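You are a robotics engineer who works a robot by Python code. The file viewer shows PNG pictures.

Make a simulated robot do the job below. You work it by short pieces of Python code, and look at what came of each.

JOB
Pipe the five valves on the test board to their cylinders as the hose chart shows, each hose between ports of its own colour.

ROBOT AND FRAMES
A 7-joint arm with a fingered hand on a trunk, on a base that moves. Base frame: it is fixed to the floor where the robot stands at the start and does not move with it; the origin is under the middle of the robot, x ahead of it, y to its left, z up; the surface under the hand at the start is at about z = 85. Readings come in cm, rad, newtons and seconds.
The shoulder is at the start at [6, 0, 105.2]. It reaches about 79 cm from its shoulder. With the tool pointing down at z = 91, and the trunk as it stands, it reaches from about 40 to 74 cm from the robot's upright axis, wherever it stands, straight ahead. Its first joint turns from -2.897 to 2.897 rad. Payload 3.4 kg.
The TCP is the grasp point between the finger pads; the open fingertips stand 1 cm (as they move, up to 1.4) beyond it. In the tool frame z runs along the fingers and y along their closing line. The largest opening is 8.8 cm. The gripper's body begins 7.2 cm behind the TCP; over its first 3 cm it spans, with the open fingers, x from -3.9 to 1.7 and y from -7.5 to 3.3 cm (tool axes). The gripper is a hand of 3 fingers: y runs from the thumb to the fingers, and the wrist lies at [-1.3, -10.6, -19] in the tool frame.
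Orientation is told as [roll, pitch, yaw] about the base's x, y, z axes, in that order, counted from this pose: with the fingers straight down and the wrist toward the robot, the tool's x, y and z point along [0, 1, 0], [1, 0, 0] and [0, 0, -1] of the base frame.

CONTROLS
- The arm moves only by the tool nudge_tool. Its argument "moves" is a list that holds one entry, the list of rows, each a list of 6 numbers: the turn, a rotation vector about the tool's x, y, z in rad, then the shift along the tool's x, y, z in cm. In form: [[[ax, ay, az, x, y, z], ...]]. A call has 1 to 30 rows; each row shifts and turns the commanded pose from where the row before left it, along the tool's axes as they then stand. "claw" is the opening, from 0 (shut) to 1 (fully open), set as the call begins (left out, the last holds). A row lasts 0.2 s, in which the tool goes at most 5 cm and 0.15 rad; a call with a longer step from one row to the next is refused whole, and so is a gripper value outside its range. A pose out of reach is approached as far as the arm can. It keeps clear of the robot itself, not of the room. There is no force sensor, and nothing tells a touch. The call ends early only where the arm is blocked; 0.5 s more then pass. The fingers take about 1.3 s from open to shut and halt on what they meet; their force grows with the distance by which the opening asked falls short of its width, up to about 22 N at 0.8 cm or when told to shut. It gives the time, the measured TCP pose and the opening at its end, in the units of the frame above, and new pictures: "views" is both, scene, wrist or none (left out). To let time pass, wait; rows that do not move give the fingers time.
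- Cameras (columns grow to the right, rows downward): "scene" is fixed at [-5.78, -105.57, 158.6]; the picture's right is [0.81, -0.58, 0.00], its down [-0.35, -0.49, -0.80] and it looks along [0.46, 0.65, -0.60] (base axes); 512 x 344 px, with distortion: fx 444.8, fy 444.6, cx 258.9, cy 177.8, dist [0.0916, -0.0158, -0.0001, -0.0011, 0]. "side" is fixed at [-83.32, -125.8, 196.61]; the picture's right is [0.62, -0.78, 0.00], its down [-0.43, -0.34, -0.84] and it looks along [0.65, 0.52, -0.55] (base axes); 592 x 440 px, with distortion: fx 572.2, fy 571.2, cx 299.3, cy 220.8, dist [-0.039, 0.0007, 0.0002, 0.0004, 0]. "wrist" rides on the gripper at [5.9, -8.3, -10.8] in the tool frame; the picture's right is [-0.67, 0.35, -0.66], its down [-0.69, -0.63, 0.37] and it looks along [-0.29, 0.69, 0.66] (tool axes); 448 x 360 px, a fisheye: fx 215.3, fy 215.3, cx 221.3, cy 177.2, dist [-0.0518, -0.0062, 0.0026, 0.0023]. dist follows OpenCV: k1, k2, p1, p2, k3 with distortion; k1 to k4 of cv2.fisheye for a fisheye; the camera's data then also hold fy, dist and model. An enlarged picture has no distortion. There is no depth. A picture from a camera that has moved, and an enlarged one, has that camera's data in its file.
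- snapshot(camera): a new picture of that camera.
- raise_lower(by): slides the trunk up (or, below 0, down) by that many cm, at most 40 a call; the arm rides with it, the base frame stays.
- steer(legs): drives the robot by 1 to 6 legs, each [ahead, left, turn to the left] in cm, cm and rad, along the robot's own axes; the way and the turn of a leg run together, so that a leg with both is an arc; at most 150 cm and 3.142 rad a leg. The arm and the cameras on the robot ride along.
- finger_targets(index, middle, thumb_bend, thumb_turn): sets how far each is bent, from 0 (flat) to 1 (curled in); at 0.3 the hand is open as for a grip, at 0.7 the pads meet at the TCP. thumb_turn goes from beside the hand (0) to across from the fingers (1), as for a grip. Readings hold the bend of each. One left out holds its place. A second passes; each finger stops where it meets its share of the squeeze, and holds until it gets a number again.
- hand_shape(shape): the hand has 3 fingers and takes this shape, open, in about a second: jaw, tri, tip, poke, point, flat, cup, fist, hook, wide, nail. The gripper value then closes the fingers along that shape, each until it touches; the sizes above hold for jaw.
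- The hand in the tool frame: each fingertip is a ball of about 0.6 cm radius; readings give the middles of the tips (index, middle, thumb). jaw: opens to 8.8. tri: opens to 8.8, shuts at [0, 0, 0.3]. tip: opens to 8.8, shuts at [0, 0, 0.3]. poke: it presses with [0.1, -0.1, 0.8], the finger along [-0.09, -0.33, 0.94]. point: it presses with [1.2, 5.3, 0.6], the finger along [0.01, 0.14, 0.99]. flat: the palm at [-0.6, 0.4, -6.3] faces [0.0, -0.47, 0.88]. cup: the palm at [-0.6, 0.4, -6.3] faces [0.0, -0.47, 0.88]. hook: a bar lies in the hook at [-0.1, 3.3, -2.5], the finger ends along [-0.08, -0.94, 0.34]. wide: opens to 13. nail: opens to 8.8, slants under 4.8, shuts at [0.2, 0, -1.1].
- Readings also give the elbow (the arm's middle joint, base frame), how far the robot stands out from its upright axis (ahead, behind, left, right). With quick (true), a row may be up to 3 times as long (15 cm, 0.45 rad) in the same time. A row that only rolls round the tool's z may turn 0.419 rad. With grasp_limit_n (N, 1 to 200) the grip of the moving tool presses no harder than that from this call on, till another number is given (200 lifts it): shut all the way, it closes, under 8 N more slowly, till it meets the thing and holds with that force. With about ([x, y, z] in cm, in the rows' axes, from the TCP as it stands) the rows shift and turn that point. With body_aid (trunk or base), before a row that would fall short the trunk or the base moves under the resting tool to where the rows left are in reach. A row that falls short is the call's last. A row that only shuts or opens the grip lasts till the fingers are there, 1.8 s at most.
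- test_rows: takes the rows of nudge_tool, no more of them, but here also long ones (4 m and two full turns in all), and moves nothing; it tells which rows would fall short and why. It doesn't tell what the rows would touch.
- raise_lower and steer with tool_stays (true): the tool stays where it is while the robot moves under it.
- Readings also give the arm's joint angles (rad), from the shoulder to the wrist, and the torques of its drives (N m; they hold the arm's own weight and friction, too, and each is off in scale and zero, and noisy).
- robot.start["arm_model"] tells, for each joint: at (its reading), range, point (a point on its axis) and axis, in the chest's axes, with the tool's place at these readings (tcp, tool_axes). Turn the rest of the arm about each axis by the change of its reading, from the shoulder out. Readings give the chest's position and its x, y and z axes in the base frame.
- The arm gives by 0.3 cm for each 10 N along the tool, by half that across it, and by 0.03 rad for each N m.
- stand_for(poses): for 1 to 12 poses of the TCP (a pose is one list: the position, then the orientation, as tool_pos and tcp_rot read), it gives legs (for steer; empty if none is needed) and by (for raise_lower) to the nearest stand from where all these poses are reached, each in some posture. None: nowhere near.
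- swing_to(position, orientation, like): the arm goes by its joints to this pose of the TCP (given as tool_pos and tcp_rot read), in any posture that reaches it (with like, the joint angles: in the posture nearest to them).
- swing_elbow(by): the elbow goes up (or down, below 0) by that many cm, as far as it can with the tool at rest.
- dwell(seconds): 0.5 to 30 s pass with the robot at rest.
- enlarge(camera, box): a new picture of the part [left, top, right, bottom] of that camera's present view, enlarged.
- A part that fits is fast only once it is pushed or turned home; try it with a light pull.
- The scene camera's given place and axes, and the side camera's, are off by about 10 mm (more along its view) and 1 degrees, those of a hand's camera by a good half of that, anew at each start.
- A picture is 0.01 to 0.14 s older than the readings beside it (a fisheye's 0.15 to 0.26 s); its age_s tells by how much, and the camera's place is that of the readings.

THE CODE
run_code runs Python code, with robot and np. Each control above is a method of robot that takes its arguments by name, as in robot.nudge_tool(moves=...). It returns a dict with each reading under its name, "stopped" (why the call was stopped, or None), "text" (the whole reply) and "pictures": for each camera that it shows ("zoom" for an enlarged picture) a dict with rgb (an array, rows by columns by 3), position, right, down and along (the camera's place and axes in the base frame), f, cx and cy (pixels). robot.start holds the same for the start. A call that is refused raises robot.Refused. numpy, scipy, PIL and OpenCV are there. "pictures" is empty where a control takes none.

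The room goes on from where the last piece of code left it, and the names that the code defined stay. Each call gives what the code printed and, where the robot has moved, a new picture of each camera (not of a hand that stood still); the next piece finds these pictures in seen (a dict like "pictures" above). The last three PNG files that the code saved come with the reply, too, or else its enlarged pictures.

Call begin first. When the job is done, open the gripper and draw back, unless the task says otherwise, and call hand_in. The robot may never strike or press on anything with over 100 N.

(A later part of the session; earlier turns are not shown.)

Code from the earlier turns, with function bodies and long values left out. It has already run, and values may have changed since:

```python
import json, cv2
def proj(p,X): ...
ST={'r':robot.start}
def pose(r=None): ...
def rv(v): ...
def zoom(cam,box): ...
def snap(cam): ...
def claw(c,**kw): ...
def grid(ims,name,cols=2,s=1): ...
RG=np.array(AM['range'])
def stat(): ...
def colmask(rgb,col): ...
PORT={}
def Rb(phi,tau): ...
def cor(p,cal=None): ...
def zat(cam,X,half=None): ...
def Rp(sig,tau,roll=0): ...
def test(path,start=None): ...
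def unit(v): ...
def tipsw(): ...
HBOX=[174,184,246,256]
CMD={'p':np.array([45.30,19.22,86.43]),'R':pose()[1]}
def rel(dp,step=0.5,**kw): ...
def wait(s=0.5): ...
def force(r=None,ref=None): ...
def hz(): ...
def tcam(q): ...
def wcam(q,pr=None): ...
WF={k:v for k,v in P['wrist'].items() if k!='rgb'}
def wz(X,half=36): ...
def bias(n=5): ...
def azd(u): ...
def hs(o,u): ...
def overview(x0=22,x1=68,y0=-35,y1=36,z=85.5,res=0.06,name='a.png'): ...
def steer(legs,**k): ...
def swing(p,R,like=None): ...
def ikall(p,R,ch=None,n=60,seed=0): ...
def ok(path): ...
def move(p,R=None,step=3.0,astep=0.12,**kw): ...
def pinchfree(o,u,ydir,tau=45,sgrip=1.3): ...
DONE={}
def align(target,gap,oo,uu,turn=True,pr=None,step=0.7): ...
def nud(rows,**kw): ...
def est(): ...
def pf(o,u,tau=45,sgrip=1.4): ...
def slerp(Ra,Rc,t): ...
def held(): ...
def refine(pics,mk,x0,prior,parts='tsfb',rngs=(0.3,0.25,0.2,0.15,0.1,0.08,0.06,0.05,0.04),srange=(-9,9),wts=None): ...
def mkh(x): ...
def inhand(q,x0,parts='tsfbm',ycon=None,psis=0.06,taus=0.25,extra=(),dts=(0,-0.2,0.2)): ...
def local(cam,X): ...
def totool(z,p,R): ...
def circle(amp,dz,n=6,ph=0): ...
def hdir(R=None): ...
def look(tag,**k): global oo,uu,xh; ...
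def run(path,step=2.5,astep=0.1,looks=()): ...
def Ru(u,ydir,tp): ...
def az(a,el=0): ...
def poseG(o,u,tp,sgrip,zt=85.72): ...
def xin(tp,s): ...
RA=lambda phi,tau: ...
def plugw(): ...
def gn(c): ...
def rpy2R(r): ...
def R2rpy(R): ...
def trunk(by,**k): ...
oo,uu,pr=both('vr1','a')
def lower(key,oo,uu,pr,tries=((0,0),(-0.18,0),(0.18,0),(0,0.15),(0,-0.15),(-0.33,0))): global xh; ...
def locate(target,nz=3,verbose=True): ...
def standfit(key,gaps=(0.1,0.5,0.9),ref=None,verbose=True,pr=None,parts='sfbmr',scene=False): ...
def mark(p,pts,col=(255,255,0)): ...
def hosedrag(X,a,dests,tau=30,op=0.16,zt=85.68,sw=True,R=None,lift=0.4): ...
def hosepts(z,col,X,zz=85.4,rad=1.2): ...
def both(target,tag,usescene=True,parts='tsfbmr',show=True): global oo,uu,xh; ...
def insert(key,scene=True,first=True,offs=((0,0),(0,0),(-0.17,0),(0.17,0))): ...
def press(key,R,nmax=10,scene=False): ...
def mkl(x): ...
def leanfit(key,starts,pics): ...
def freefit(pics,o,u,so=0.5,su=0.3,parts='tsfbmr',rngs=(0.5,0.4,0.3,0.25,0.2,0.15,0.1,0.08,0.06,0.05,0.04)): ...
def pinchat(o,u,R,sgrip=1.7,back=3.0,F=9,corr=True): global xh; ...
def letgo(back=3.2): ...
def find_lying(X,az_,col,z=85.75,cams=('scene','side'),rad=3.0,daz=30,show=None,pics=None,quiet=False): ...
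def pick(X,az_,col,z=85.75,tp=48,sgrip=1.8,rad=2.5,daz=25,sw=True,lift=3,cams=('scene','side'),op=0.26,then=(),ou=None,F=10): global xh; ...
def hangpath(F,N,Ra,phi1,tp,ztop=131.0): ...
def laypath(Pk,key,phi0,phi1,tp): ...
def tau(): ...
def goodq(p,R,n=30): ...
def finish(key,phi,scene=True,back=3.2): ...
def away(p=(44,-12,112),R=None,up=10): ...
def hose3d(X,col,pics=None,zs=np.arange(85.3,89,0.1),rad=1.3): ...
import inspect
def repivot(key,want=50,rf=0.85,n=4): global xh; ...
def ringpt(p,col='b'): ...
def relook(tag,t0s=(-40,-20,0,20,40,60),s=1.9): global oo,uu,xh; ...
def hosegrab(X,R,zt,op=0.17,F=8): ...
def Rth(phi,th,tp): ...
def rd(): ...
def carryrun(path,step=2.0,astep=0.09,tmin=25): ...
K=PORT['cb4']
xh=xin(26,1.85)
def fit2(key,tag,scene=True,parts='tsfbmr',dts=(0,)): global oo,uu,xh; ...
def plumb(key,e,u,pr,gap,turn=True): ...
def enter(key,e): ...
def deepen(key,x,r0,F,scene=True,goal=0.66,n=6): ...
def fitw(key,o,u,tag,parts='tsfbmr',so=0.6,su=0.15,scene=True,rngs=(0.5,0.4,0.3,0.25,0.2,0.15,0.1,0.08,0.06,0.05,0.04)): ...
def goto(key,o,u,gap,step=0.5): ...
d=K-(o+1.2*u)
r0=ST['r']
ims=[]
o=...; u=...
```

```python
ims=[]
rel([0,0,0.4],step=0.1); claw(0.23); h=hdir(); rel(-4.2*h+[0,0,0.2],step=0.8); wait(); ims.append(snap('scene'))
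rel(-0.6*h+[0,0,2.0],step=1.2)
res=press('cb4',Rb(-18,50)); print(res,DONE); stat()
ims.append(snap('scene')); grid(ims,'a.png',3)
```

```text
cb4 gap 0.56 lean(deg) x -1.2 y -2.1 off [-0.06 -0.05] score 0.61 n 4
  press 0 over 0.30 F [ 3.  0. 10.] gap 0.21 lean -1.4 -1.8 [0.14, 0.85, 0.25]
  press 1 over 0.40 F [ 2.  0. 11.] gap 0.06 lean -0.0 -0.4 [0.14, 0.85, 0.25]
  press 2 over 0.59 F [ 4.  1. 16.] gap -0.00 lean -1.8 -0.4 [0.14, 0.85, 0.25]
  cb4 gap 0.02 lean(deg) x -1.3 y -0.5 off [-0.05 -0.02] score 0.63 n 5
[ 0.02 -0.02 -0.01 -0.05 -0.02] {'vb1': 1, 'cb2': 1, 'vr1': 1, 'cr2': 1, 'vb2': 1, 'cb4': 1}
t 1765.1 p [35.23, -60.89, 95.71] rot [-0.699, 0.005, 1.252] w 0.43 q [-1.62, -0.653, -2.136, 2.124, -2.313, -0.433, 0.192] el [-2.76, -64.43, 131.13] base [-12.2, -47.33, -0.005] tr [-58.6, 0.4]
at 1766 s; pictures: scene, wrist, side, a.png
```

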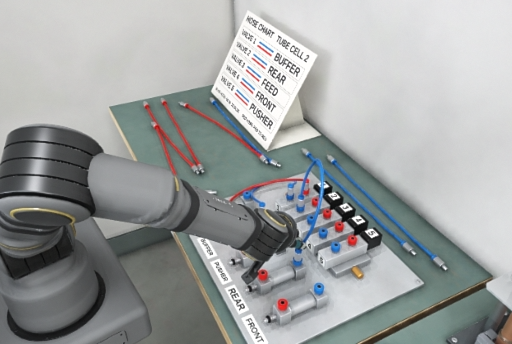

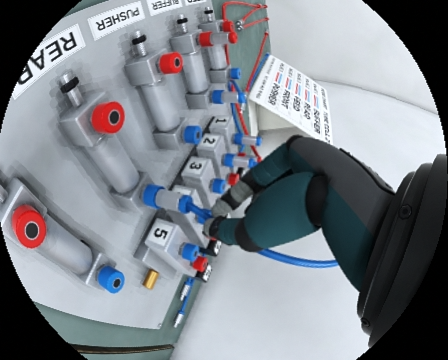

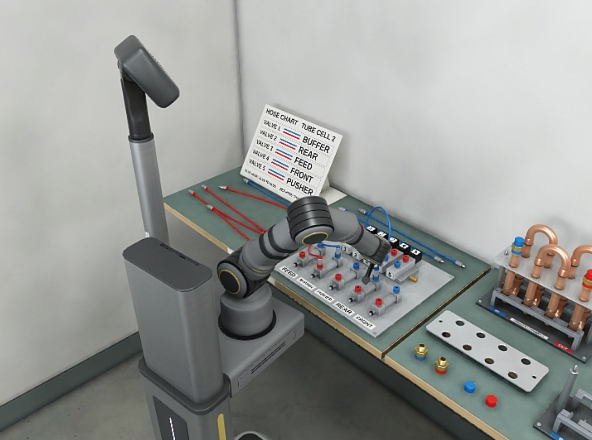

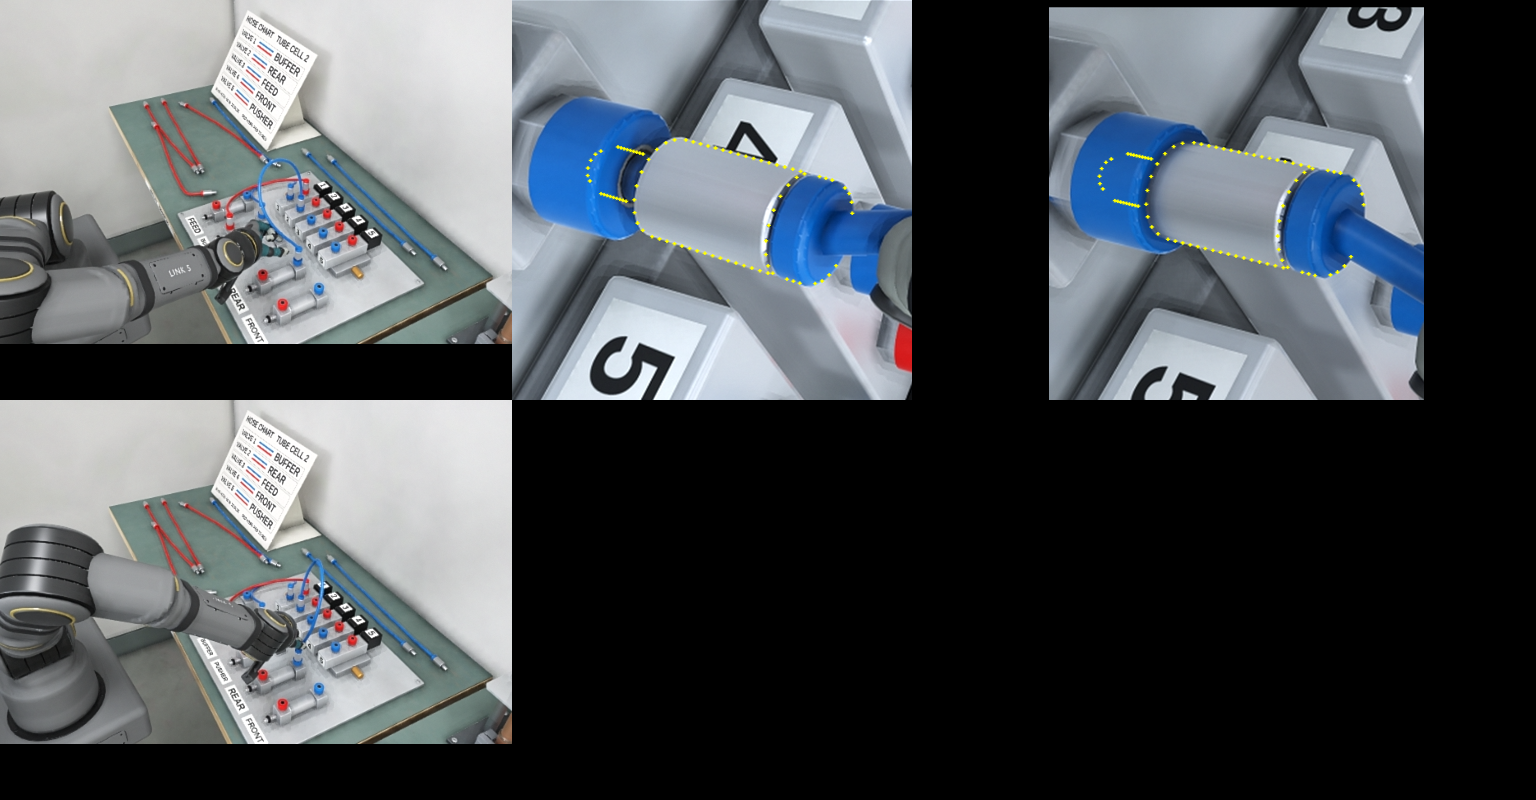

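```python
ims=[]
claw(0.2); h=hdir(); rel(-4*h+[0,0,1],step=1.5)
path=[(np.array([27,-58,108.]),Rb(-18,60)),(np.array([26,-30,112.]),Rb(-40,70))]
if ok(path):
    for q_ in path: move(*q_,step=4)
wait(); ims=[zat('scene',np.array([42,-55,96.]),70),zat('side',np.array([42,-55,96.]),60)]; grid(ims,'b.png',2); stat()
```

```text
t 1772.5 p [26.02, -29.91, 111.97] rot [-0.355, 0.001, 0.869] w 1.5 q [0.346, -0.48, 0.709, 2.239, -2.555, -0.6, 2.194] el [-15.05, -42.08, 135.69] base [-12.2, -47.33, -0.005] tr [-58.6, 0.4]
at 1773 s; pictures: scene, wrist, side, b.png
```

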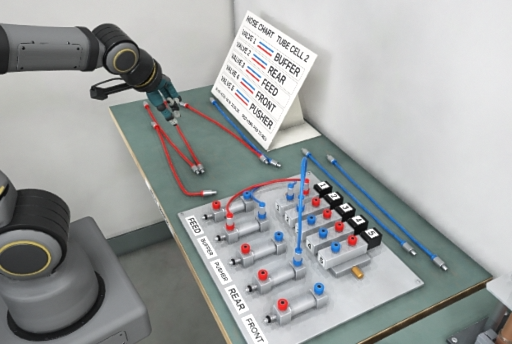

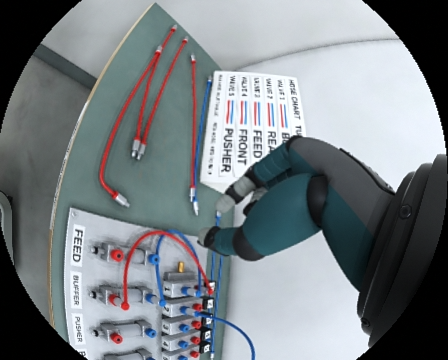

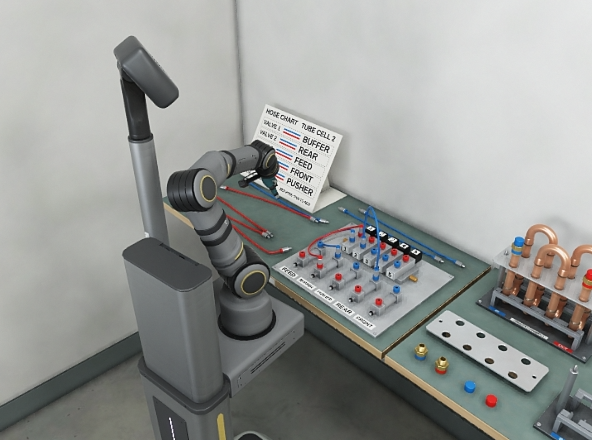

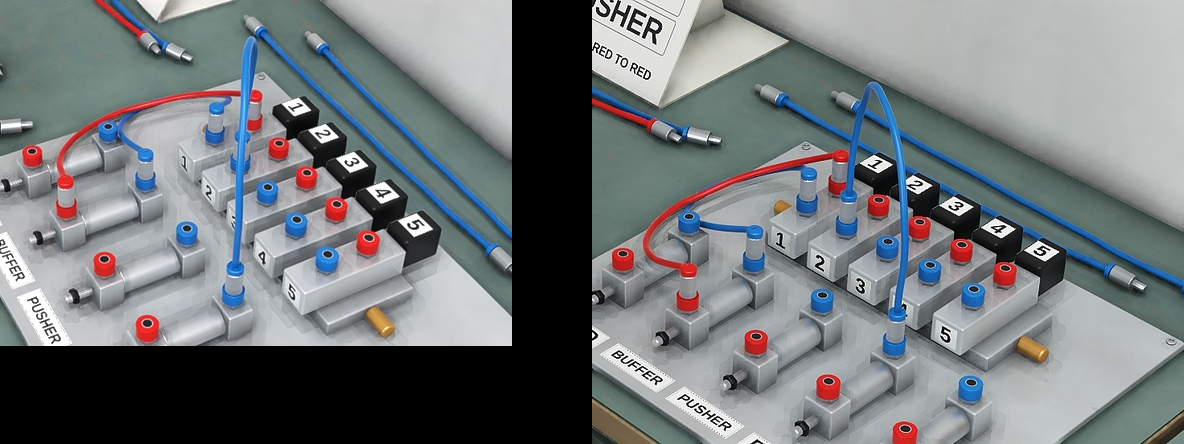

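```python
def hosecloud(col,pics,box,res=0.2):
    "voxels that show the hose colour in all pictures"
    g=np.stack(np.meshgrid(*[np.arange(a,b,res) for a,b in box],indexing='ij'),-1).reshape(-1,3)
    for p in pics:
        M=colmask(p['rgb'],col); uv=np.round(proj(p,g)).astype(int); H,W=M.shape
        k=(uv[:,0]>=0)&(uv[:,0]<W)&(uv[:,1]>=0)&(uv[:,1]<H); k[k]=M[uv[k,1],uv[k,0]]>0; g=g[k]
    return g
Xa=np.array([40.5,-54.7,107.])
pics=[zat('scene',Xa,50),zat('side',Xa,40),wcam(snap('wrist'))]
g=hosecloud('b',pics[:2],[(32,50),(-64,-45),(95,113)])
for z0 in np.arange(96,112,2):
    q=g[(g[:,2]>z0)&(g[:,2]<z0+2)]
    if len(q): s_=q[:,:2]@az(48)[:2]; mid=(s_.min()+s_.max())/2; print(z0,len(q),q[s_<mid].mean(0),q[s_>=mid].mean(0))
print(g[:,2].max(),g[g[:,2]>g[:,2].max()-0.7].mean(0))
```

```text
96 1091 [ 40.4  -55.79  96.96] [ 45.8  -48.3   96.89]
98 1184 [ 39.51 -53.79  98.86] [ 46.17 -48.37  98.86]
100 1328 [ 36.72 -55.57 101.06] [ 45.3  -49.89 101.04]
102 2108 [ 36.91 -57.33 102.93] [ 45.41 -50.13 102.84]
104 1964 [ 36.35 -58.26 104.9 ] [ 44.03 -50.88 104.87]
106 2180 [ 36.54 -58.29 106.96] [ 40.93 -52.22 106.92]
108 1361 [ 34.84 -59.93 108.85] [ 39.46 -54.85 108.59]
110 439 [ 33.29 -61.18 110.88] [ 38.69 -55.91 110.04]
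112.40000000000025 [ 32.26 -61.9  111.94]
at 1773 s; pictures: 3509_zoom.png, 3510_zoom.png
```

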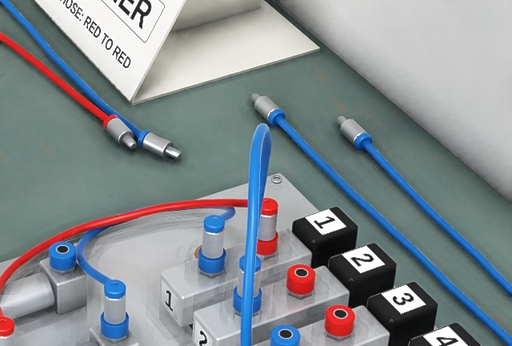

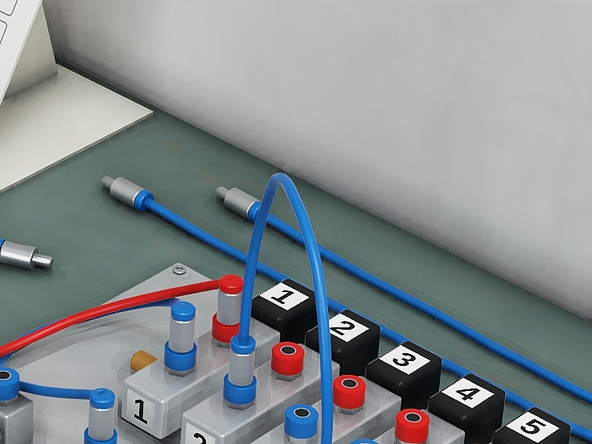

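```python
ims=[]
Rf=Rp(48,0); claw(0.25)
pa=np.array([40.3,-54.5,115.])
move(CMD['p']+[0,0,6],step=4); swing(pa+[-3,3,2],Rf,like=goodq(pa,Rf)); wait()
pics=[zat('scene',Xa,50),wz(Xa,half=90)]
g=hosecloud('b',pics,[(32,50),(-64,-45),(102,113)],0.15); print(len(g),g[:,2].max(),g[g[:,2]>g[:,2].max()-0.7].mean(0))
ims=pics; grid(ims,'a.png',2); stat()
```

```text
6439 111.00000000000034 [ 40.1  -62.02 110.57]
t 1778.0 p [37.28, -51.46, 117.09] rot [0.0, 0.001, -0.738] w 1.88 q [0.262, 0.019, 0.326, 1.7, -0.539, 1.009, 0.99] el [-2.45, -47.4, 137.21] base [-12.2, -47.33, -0.005] tr [-58.6, 0.4]
at 1778 s; pictures: scene, wrist, side, a.png
```

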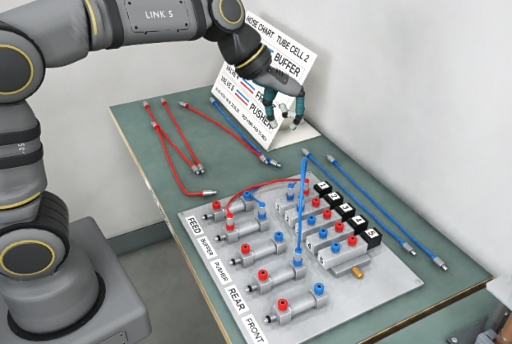

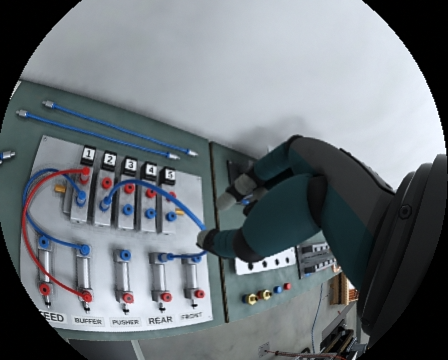

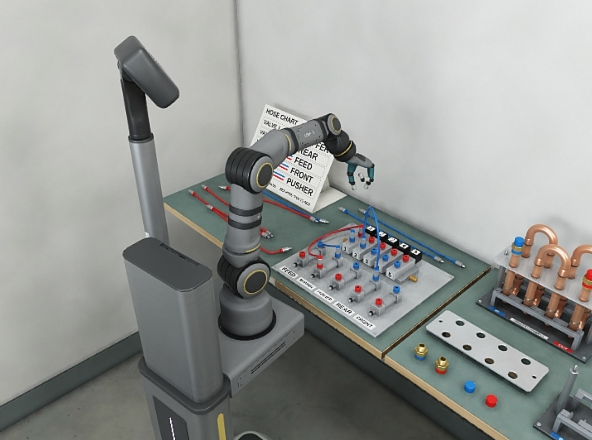

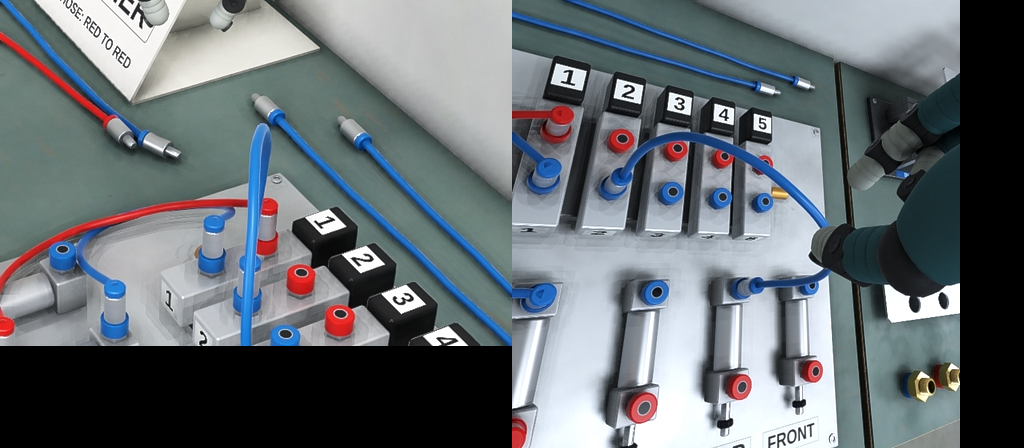

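```python
def apex(k1,k2,col,pics):
    A_,B_=PORT[k1]+[0,0,2.6],PORT[k2]+[0,0,2.6]; M_=(A_+B_)/2; c=unit(B_-A_); n=unit(np.cross(c,[0,0,1])); up=np.cross(n,c)
    best=[]
    bb,rr=np.meshgrid(np.radians(np.arange(-120,120,0.4)),np.arange(11,19,0.1)); bb=bb.ravel(); rr=rr.ravel(); sc=np.zeros(len(bb))
    for t,dr in ((0,0),(1.5,0.15),(-1.5,0.15),(3,0.6),(-3,0.6)):
        g=M_+t*c+(rr-dr)[:,None]*(np.cos(bb)[:,None]*up+np.sin(bb)[:,None]*n)
        for p in pics:
            M=colmask(p['rgb'],col); D=cv2.distanceTransform(1-M,cv2.DIST_L2,3)-cv2.distanceTransform(M,cv2.DIST_L2,3); uv=np.round(proj(p,g)).astype(int); H,W=M.shape
            k=(uv[:,0]>=0)&(uv[:,0]<W)&(uv[:,1]>=0)&(uv[:,1]<H); v=np.full(len(g),8.0); v[k]=np.minimum(D[uv[k,1],uv[k,0]],8); sc+=v
    i=sc.argmin(); f=lambda b,r=rr[i]:M_+r*(np.cos(np.radians(b))*up+np.sin(np.radians(b))*n)
    print('apex',f(np.degrees(bb[i])),'tilt %.1f toward az %.0f'%(np.degrees(bb[i]),azd(n)),'r %.1f'%rr[i],'cost %.1f'%sc[i]); return f,np.degrees(bb[i])
pics3=pics+[zat('side',Xa,40)]
fA,b0=apex('vb2','cb4','b',pics3)
ims=[]
for p in pics3:
    im=p['rgb'].copy(); uv=proj(p,fA(b0)); cv2.circle(im,tuple(int(v) for v in uv),5,(255,255,0),1); ims.append(im)
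grid(ims,'a.png',3); print([fA(b).round(1) for b in (0,45,90,100)])
```

```text
apex [ 39.55 -55.64 108.28] tilt 0.4 toward az 138 r 14.6 cost -72.3
[array([ 39.6, -55.7, 108.3]), array([ 32.2, -48.6, 104. ]), array([ 29.6, -45. ,  93.7]), array([ 29.9, -45. ,  91.2])]
at 1778 s; pictures: a.png
```

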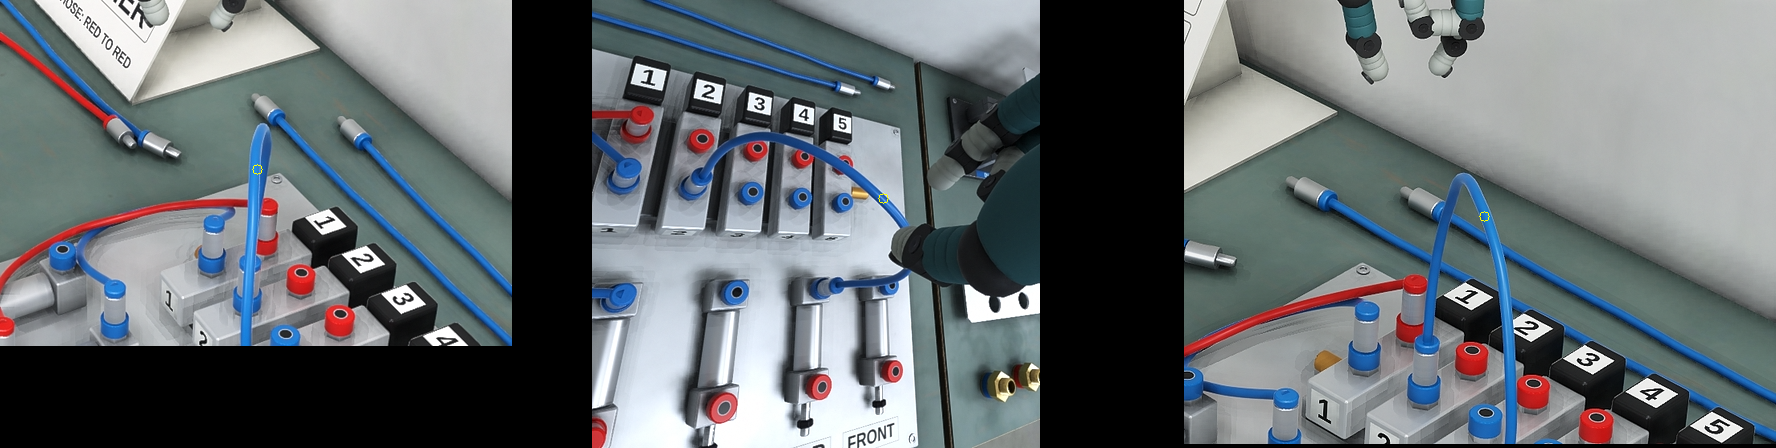

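```python
ims=[]
m=Rf@np.array([0.05,-0.05,0.3])
path=[(fA(b)-m,Rf) for b in (15,30,45,60,75,84)]
if ok([(fA(0)-m+[0,0,3],Rf),(fA(0)-m,Rf)]+path):
    move(fA(b0)-m+[0,0,3],Rf); move(fA(b0)-m+[0,0,-0.25],Rf,step=0.8); wait(); ims.append(hz())
    claw(0.0,grasp_limit_n=6); wait(); ims.append(hz()); print(rd())
    for q_ in path: move(*q_,step=1.5)
    wait(); ims.append(hz()); ims.append(zat('scene',np.array([35,-48,94.]),50))
grid(ims,'a.png',2)
```

```text
(0.0, [0.67, 1.0, 0.7, 1.0], [[0.12, 0.36, 0.48], [0.02, -0.36, 0.29]])
at 1790 s; pictures: scene, wrist, side, a.png
```

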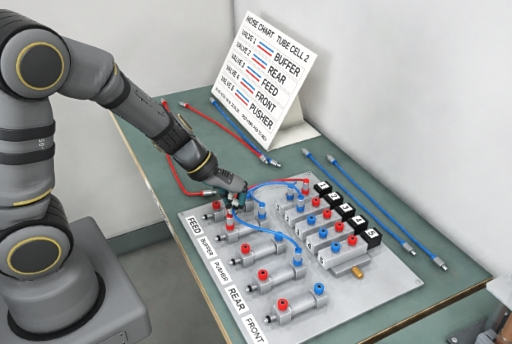

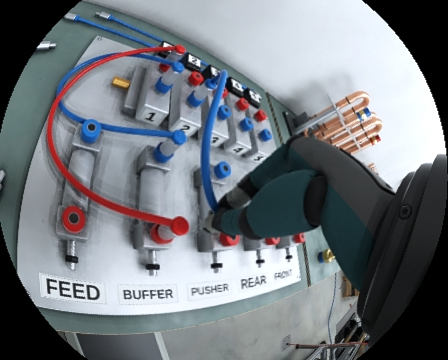

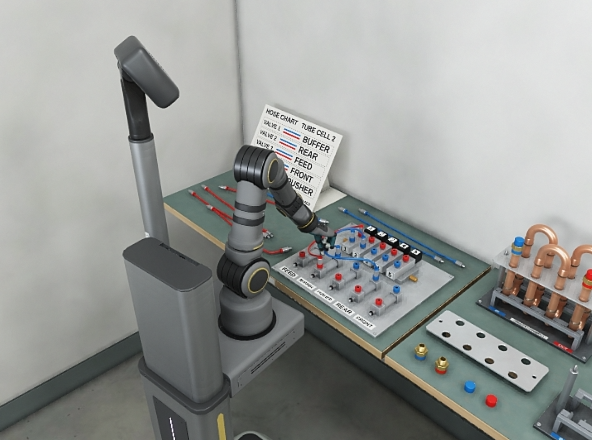

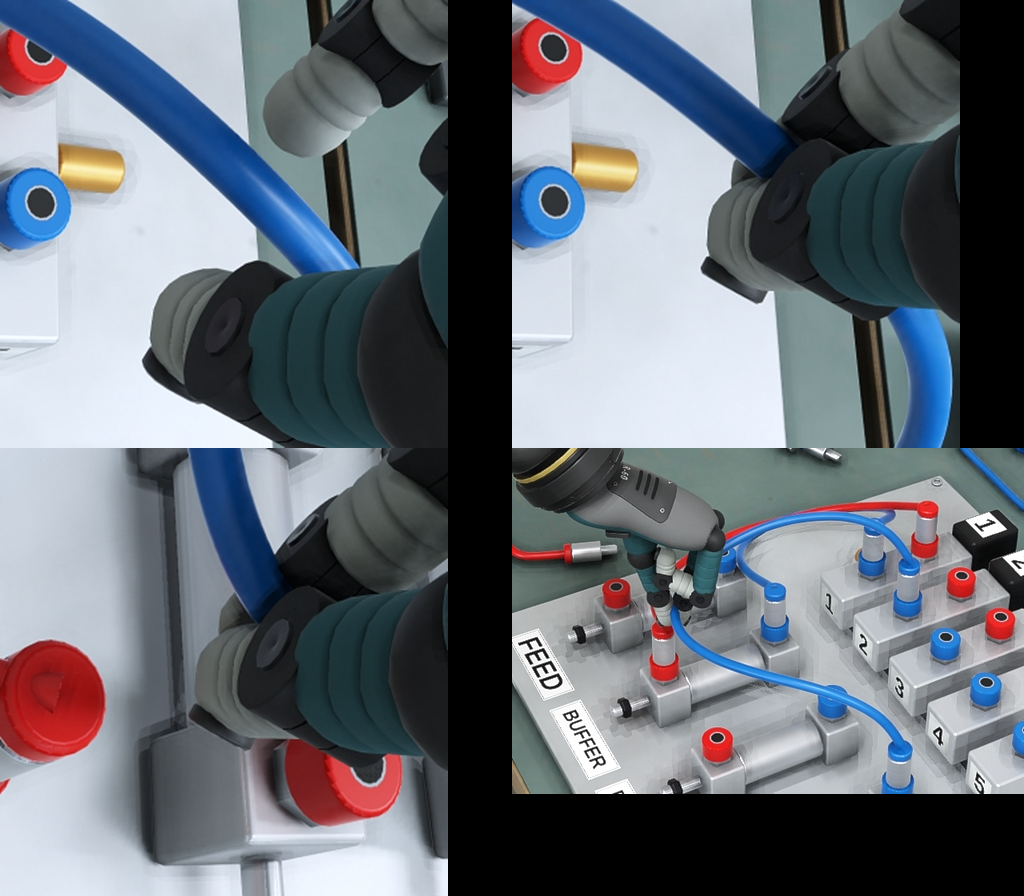

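```python
ims=[]
claw(0.3); wait(); ims.append(zat('scene',np.array([35,-48,96.]),55)); ims.append(hz())
grid(ims,'a.png',2)
```

```text
at 1792 s; pictures: scene, wrist, side, a.png
```

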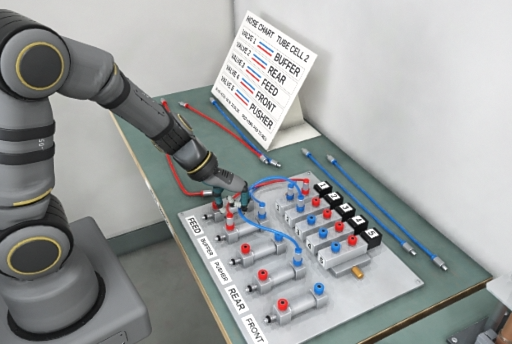

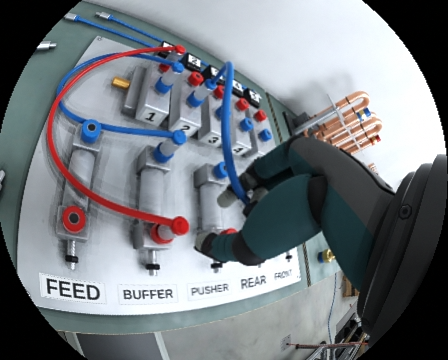

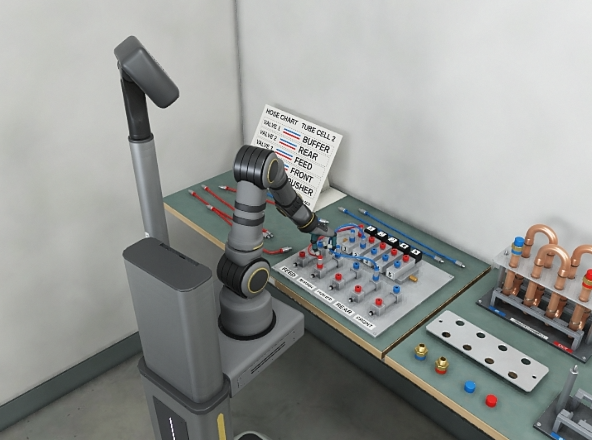

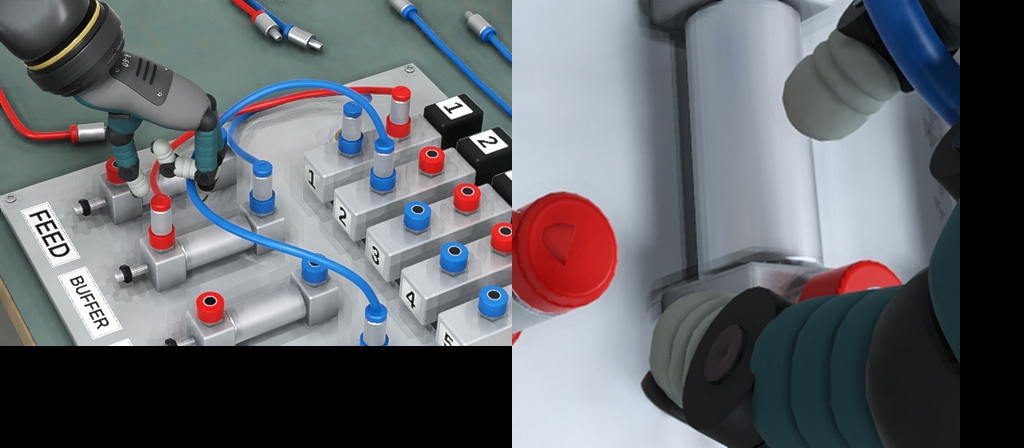

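```python
ims=[]
for b in (70,50,30,10,0): move(fA(b)-m+az(138)*1.0,Rf,step=2)
move(fA(0)-m+[0,0,7],Rf,step=2); wait()
Ro=Rp(0,0); swing(np.array([30,-25,112.]),Rp(20,0),like=goodq(np.array([30,-25,112.]),Rp(20,0))); wait()
overview(22,76,-80,36,res=0.085); stat()
```

```text
t 1803.2 p [29.97, -24.98, 112.11] rot [-0.001, 0.0, -1.222] w 2.49 q [-1.494, 0.637, -1.073, 1.347, -0.087, 1.553, 1.71] el [-2.0, -30.71, 131.09] base [-12.2, -47.33, -0.005] tr [-58.6, 0.4]
at 1803 s; pictures: scene, wrist, side, a.png
```

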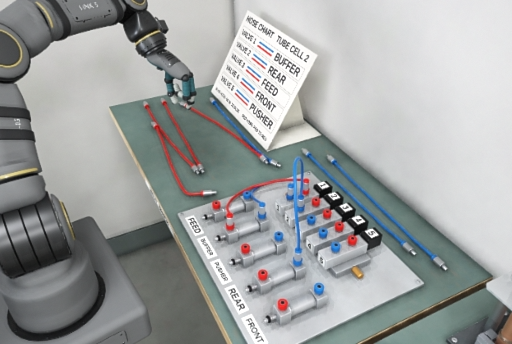

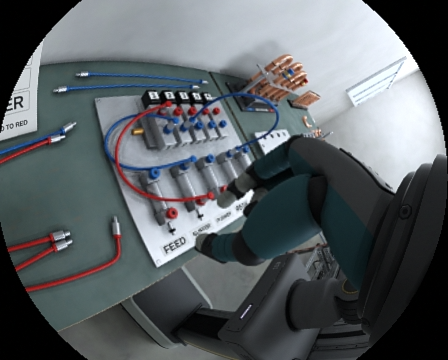

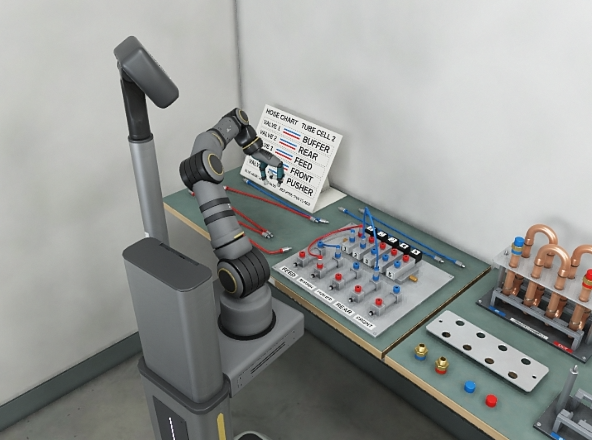

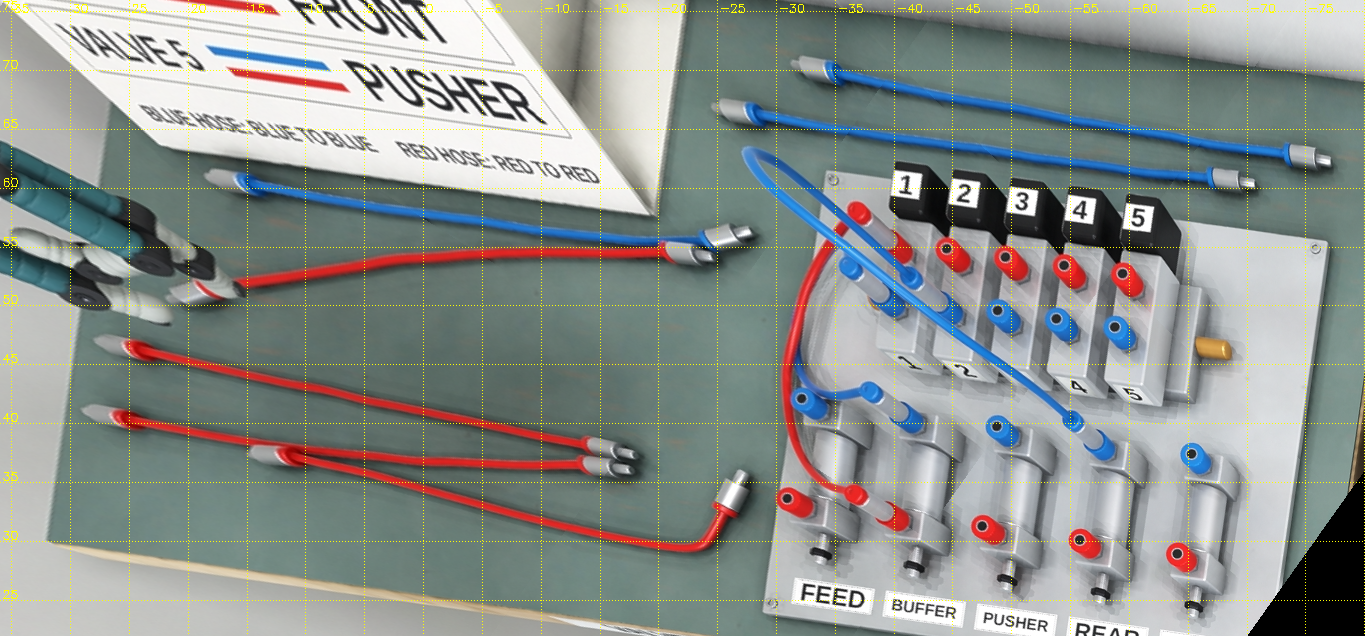

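```python
print(RG)
b0_=np.array(ST['r']['robot x, y, heading'][:2])
def sols(p,R,base,dz=0,n=40):
    s=ikall(np.array(p,float)-np.r_[np.array(base)-np.array(ST['r']['robot x, y, heading'][:2]),dz],R,n=n); return s
for nm,p_,R_,bs in [('pick',[38.6,-13,85.9],Rp(-103,48),(-4,-8)),('pitched',[42,-20,100],Rb(77,48),(-4,-20)),('vr2',PORT['vr2']+[0,0,5],Rb(55,48),(-8,-60)),('vb3',PORT['vb3']+[0,0,5],Rb(78,48),(-8,-62))]:
    s=sols(p_,R_,bs); print(nm,len(s))
    for m_,e_,q in sorted([a for a in s if a[2][1]>0],key=lambda a:-a[1])[:9]: print('   m %.2f el %.0f'%(m_,e_),q.round(2))
```

```text
[[-2.86  2.86]
 [-1.47  2.06]
 [-2.57  2.57]
 [ 0.03  2.57]
 [-2.86  2.86]
 [-2.01  2.01]
 [-3.    3.  ]]
pick 11
   m 0.05 el 116 [-0.16  1.25 -0.03  1.07  2.81 -1.78  0.76]
   m 0.11 el 116 [-0.12  1.25  0.05  1.07  2.75 -1.79  0.79]
   m 0.17 el 116 [-0.08  1.25  0.12  1.07  2.7  -1.8   0.82]
   m 0.19 el 116 [-0.04  1.26  0.19  1.07 -0.5   1.82 -2.29]
   m 0.13 el 115 [ 0.09  1.3   0.42  1.07 -0.68  1.88 -2.2 ]
   m 0.26 el 115 [-0.4   1.3  -0.46  1.07  0.01  1.74 -2.58]
   m 0.26 el 115 [-0.45  1.33 -0.55  1.07  0.09  1.75 -2.63]
   m 0.25 el 114 [-0.5   1.36 -0.65  1.07  0.17  1.75 -2.68]
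   m 0.05 el 114 [ 0.21  1.37  0.66  1.07  2.27 -1.96  1.03]
pitched 15
   m 0.14 el 127 [ 0.19  0.8  -0.14  1.28  0.62  1.87  2.71]
   m 0.18 el 127 [0.38 0.8  0.16 1.28 0.46 1.81 2.82]
   m 0.17 el 127 [ 0.4   0.8   0.19  1.28 -2.69 -1.8  -0.31]
   m 0.12 el 127 [0.48 0.82 0.32 1.28 0.38 1.78 2.88]
   m 0.05 el 126 [0.6  0.86 0.51 1.28 0.27 1.76 2.95]
   m 0.05 el 120 [ 0.93  1.19  1.22  1.28 -0.24  1.75 -2.95]
   m 0.05 el 120 [ 0.93  1.19  1.22  1.28 -0.24  1.75 -2.95]
   m 0.05 el 120 [ 0.93  1.19  1.22  1.28 -0.24  1.75 -2.95]
   m 0.05 el 118 [ 0.95  1.27  1.32  1.28  2.81 -1.77  0.26]
vr2 14
   m 0.43 el 121 [ 0.19  1.05  0.2   0.95 -2.43 -1.52  0.11]
   m 0.08 el 120 [ 0.35  1.11  0.54  0.95  0.42  1.45 -2.92]
   m 0.10 el 118 [-0.31  1.23 -0.93  0.95 -1.51 -1.9  -0.05]
   m 0.09 el 118 [-0.32  1.25 -0.97  0.95 -1.48 -1.92 -0.05]
   m 0.30 el 117 [ 0.55  1.3   1.08  0.95 -0.1   1.42 -2.7 ]
   m 0.05 el 115 [ 0.59  1.41  1.3   0.95  2.81 -1.44  0.53]
   m 0.05 el 115 [ 0.59  1.41  1.3   0.95  2.81 -1.44  0.53]
   m 0.05 el 115 [ 0.59  1.41  1.3   0.95  2.81 -1.44  0.53]
   m 0.05 el 115 [ 0.59  1.41  1.3   0.95  2.81 -1.44  0.53]
vb3 6
   m 0.17 el 119 [ 0.17  1.12  0.18  0.82 -2.6  -1.84 -0.12]
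   m 0.06 el 116 [ 0.48  1.34  1.08  0.82 -0.21  1.78 -2.95]
   m 0.05 el 115 [ 0.51  1.4   1.22  0.82  2.81 -1.8   0.25]
   m 0.05 el 115 [ 0.51  1.4   1.22  0.82  2.81 -1.8   0.25]
   m 0.05 el 115 [ 0.51  1.4   1.22  0.82  2.81 -1.8   0.25]
   m 0.05 el 115 [ 0.51  1.4   1.22  0.82  2.81 -1.8   0.25]
at 1803 s; pictures: none, as the robot has not moved
```

```python
ims=[]
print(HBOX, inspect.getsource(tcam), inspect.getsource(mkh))
move(np.array([30,-25,116.]))
steer([[8,36,0]])
o,u=find_lying(np.array([38.0,-15.8,85.75]),-103,'r',rad=0.9,daz=12,show=ims); o=o-[0.25,0,0]
tp=48; pg,Rg=poseG(o,u,tp,3.85); print(pg)
S=ikall(pg+[0,0,9],Rg,n=60); cands=[]
for m_,e_,q in S:
    if q[1]<0: continue
    for fl in (0,1):
        q=q.copy()
        if fl: q[4]+=np.pi*(1 if q[4]<0 else -1); q[5]*=-1; q[6]+=np.pi*(1 if q[6]<0 else -1)
        mg=min((q-RG[:,0]).min(),(RG[:,1]-q).min())
        if mg>0.05: cands.append((mg,e_,q))
for mg,e_,q in sorted(cands,key=lambda a:(a[2][5]>0,a[2][2])): print('%.2f %.0f'%(mg,e_),q.round(2))
grid(ims,'a.png',2)
```

```text
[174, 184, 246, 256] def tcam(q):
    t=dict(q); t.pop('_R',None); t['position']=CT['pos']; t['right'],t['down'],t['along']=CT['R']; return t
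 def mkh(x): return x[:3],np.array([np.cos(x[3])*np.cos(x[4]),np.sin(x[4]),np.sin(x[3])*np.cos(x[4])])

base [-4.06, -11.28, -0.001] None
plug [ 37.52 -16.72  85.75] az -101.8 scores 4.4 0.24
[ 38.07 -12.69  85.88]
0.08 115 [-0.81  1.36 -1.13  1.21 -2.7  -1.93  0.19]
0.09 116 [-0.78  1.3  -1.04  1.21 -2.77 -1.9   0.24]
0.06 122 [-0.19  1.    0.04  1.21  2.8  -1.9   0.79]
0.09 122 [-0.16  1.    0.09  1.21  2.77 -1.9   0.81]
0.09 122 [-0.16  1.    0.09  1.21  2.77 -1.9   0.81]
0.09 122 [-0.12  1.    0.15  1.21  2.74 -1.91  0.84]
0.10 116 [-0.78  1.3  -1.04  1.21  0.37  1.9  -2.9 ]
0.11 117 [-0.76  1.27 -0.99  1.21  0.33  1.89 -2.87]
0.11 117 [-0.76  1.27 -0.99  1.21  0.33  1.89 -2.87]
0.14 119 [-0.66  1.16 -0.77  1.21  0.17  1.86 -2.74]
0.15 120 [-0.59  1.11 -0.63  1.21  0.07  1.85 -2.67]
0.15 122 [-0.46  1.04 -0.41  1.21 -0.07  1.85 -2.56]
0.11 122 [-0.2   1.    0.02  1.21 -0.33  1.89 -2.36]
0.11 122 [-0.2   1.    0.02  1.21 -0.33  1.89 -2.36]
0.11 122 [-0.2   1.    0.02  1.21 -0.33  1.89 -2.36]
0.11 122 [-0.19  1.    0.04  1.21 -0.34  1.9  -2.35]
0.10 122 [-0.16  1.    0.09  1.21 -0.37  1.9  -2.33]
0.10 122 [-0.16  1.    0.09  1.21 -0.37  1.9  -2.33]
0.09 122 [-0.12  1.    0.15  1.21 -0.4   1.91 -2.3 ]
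at 1807 s; pictures: scene, wrist, side, a.png
```

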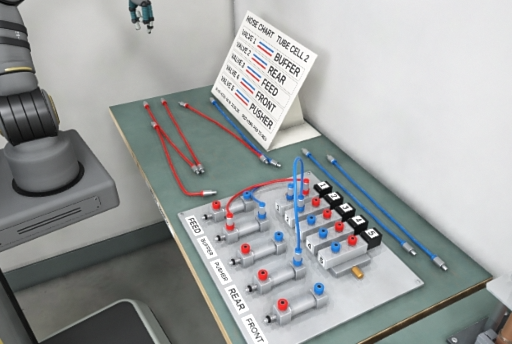

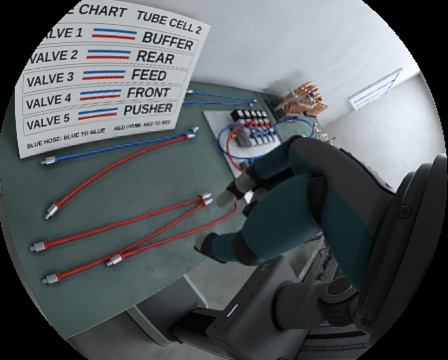

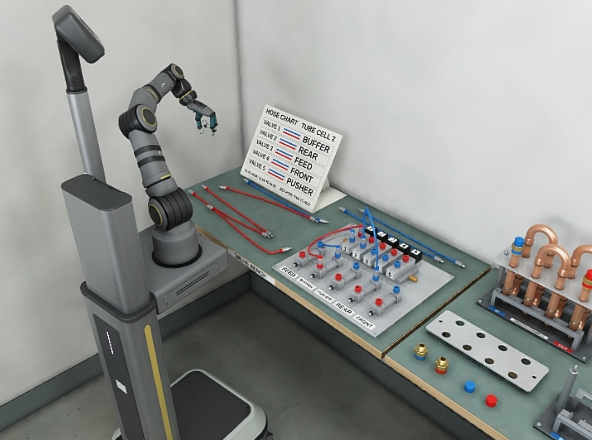

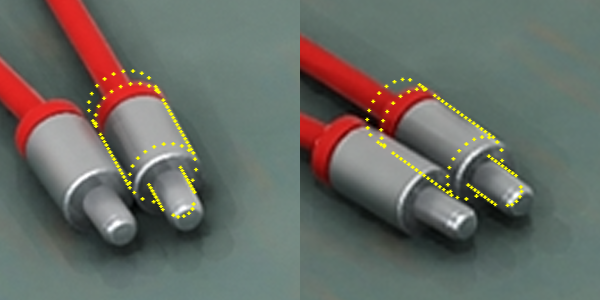

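```python
ims=[]
def hz():
    if xh is not None and hs(*mkh(xh))[1]>2.7:
        o_,u_=mkh(xh); c=proj(tcam(WF),o_-1.0*u_); c=np.clip(c,42,[406,318]); return cor(zoom('wrist',list(np.r_[c-42,c+42])))
    return cor(zoom('wrist',HBOX))
claw(0.13)
swing(pg+[0,0,9],Rg,like=[-0.35,1.02,-0.2,1.21,-0.2,1.87,-2.45]); stat()
pitch=[(pg+[0.5,0,3],Rg),(np.array([41,-14,93.]),Rth(72,40,tp)),(np.array([44,-16,98.]),Rth(60,70,tp)),(np.array([45,-17,100.]),Rth(52,90,tp))]
print(test([(pg+[0,0,4],Rg),(pg,Rg)]+pitch))
wait(); w=wz(o-u*1.5,half=40); o2,u2=find_lying(o-1.2*u,azd(u),'r',rad=0.7,daz=10,pics=[w],show=ims); ims.append(w); grid(ims,'a.png',2)
```

```text
t 1812.4 p [38.06, -12.71, 94.92] rot [0.837, 0.002, 2.935] w 0.99 q [-0.295, 1.0, -0.127, 1.211, -0.243, 1.876, -2.426] el [24.79, -4.72, 122.65] base [-4.07, -11.29, -0.001] tr [-58.5, 0.5]
every row is in reach
fingertips at the last pose, as now bent (base frame): [[44.3, -16.1, 99.6], [43.9, -18.9, 103.4], [46.2, -17.6, 99.7]]
plug [ 37.18 -17.19  85.75] az -102.5 scores 6.0 0.51
at 1813 s; pictures: scene, wrist, side, a.png
```

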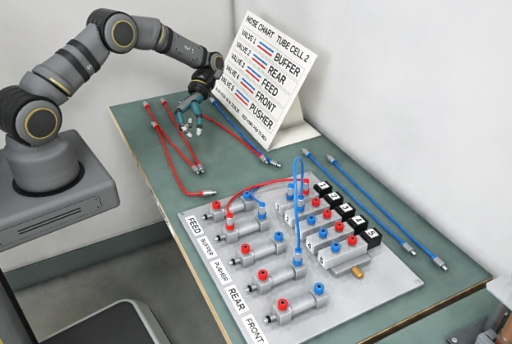

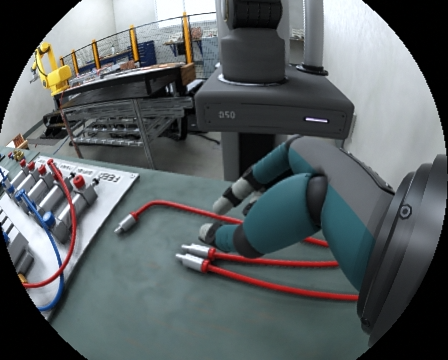

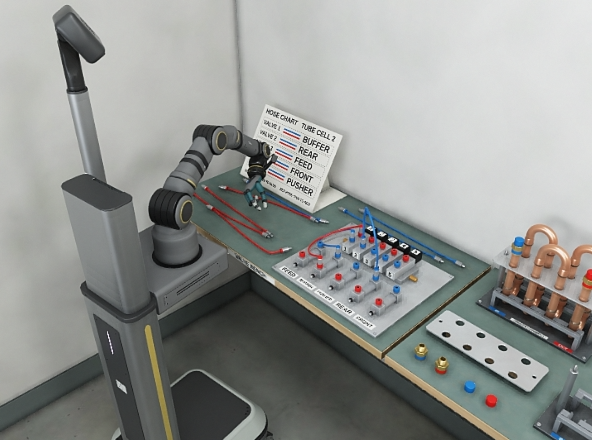

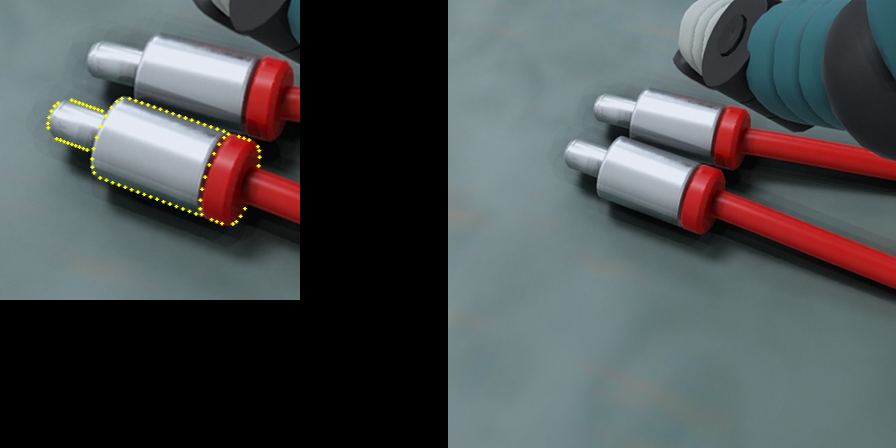

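```python
ims=[]
def hheld():
    return look.s>0.3 if hasattr(look,'s') else True
def hlook(tag,dts=(0,-0.15,0.15),parts='tsfbmr'):
    global xh,oo,uu
    xh,oo,uu,s,im=inhand(hz(),xh,parts=parts,dts=dts,psis=0.12); r=ST['r']; hlook.s=s
    cv2.putText(im,tag,(5,20),0,0.6,(0,255,255),2); ims.append(im)
    print(tag,'h,s',np.array(hs(oo,uu)),'tau,psi',np.degrees(xh[3:]).round(0),'sc %.2f'%s,'w',r['width'],'axis',pose()[1]@uu); return s
def hpick(o,u,col,tp=48,s=3.5,op=0.13,F=16,then=(),sw=True):
    "pinch the hose just behind the ring of a lying plug"
    global xh
    fn=lambda o,u:poseG(o,u,tp,s,zt=85.68); pg,Rg=fn(o,u); claw(op)
    if sw: swing(pg+[0,0,10],Rg,like=goodq(pg+[0,0,8],Rg))
    if not ok([(pg+[0,0,5],Rg),(pg,Rg),(pg+[0,0,3],Rg)]+list(then)): return False
    move(pg+[0,0,5],Rg); move(pg+[0,0,2.6],Rg,step=1.5); wait()
    o2,u2=find_lying(o-1.2*u,azd(u),col,z=o[2],rad=0.7,daz=12,pics=[wz(o-u*0.8)],quiet=True)
    if find_lying.s>0.3 and np.linalg.norm(o2-o)<1.0: o,u=o2,u2
    pg,Rg=fn(o,u); pg=pg-bias(3); move(pg+[0,0,1.4],Rg,step=1.2); move(pg+[0,0,1.0],Rg,step=0.4); wait()
    o2,u2=find_lying(o-1.2*u,azd(u),col,z=o[2],rad=0.5,daz=6,pics=[wz(o-u*0.8)],show=ims)
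    if find_lying.s>0.3: o,u=o2,u2
    pg,Rg=fn(o,u); pg=pg-bias(4)
    rs=[move(pg+[0,0,zz],Rg) for zz in (0.9,0.6,0.4)]; r0={'joint torques':np.mean([r['joint torques'] for r in rs[1:]],0)}; zz=0.3; log=[]
    while zz>-0.35:
        zz-=0.08; r=move(pg+[0,0,zz],Rg); Fz=force(r,r0)[2]; log.append((round(zz,2),round(float(Fz),1)))
        if Fz>2.5 and zz<0.1: break
    print('touch',log[-3:],'tips',tipsw()[[0,2],2])
    claw(0.0,grasp_limit_n=F); wait(); xh=xin(tp,s)
    rel([0,0,1.0],step=0.5); rel([0,0,1.5],step=0.8); wait(); return hlook('lift')>0.3
print(hpick(o2,u2,'r',sw=False,then=pitch)); print(rd())
grid(ims,'a.png',3)
```

```text
plug [ 37.27 -17.13  85.75] az -102.3 scores 4.0 0.60
touch [(-0.02, 0.9), (-0.1, 1.1), (-0.18, 3.0)] tips [85.71 85.82]
lift h,s [0.24 3.37] tau,psi [ 43. -10.] sc 0.14 w 0.0 axis [-0.05 -1.    0.08]
False
(0.0, [0.73, 0.97, 0.7, 1.0], [[0.21, -0.66, -0.03], [-0.57, 0.33, 0.0]])
at 1826 s; pictures: scene, wrist, side, a.png
```

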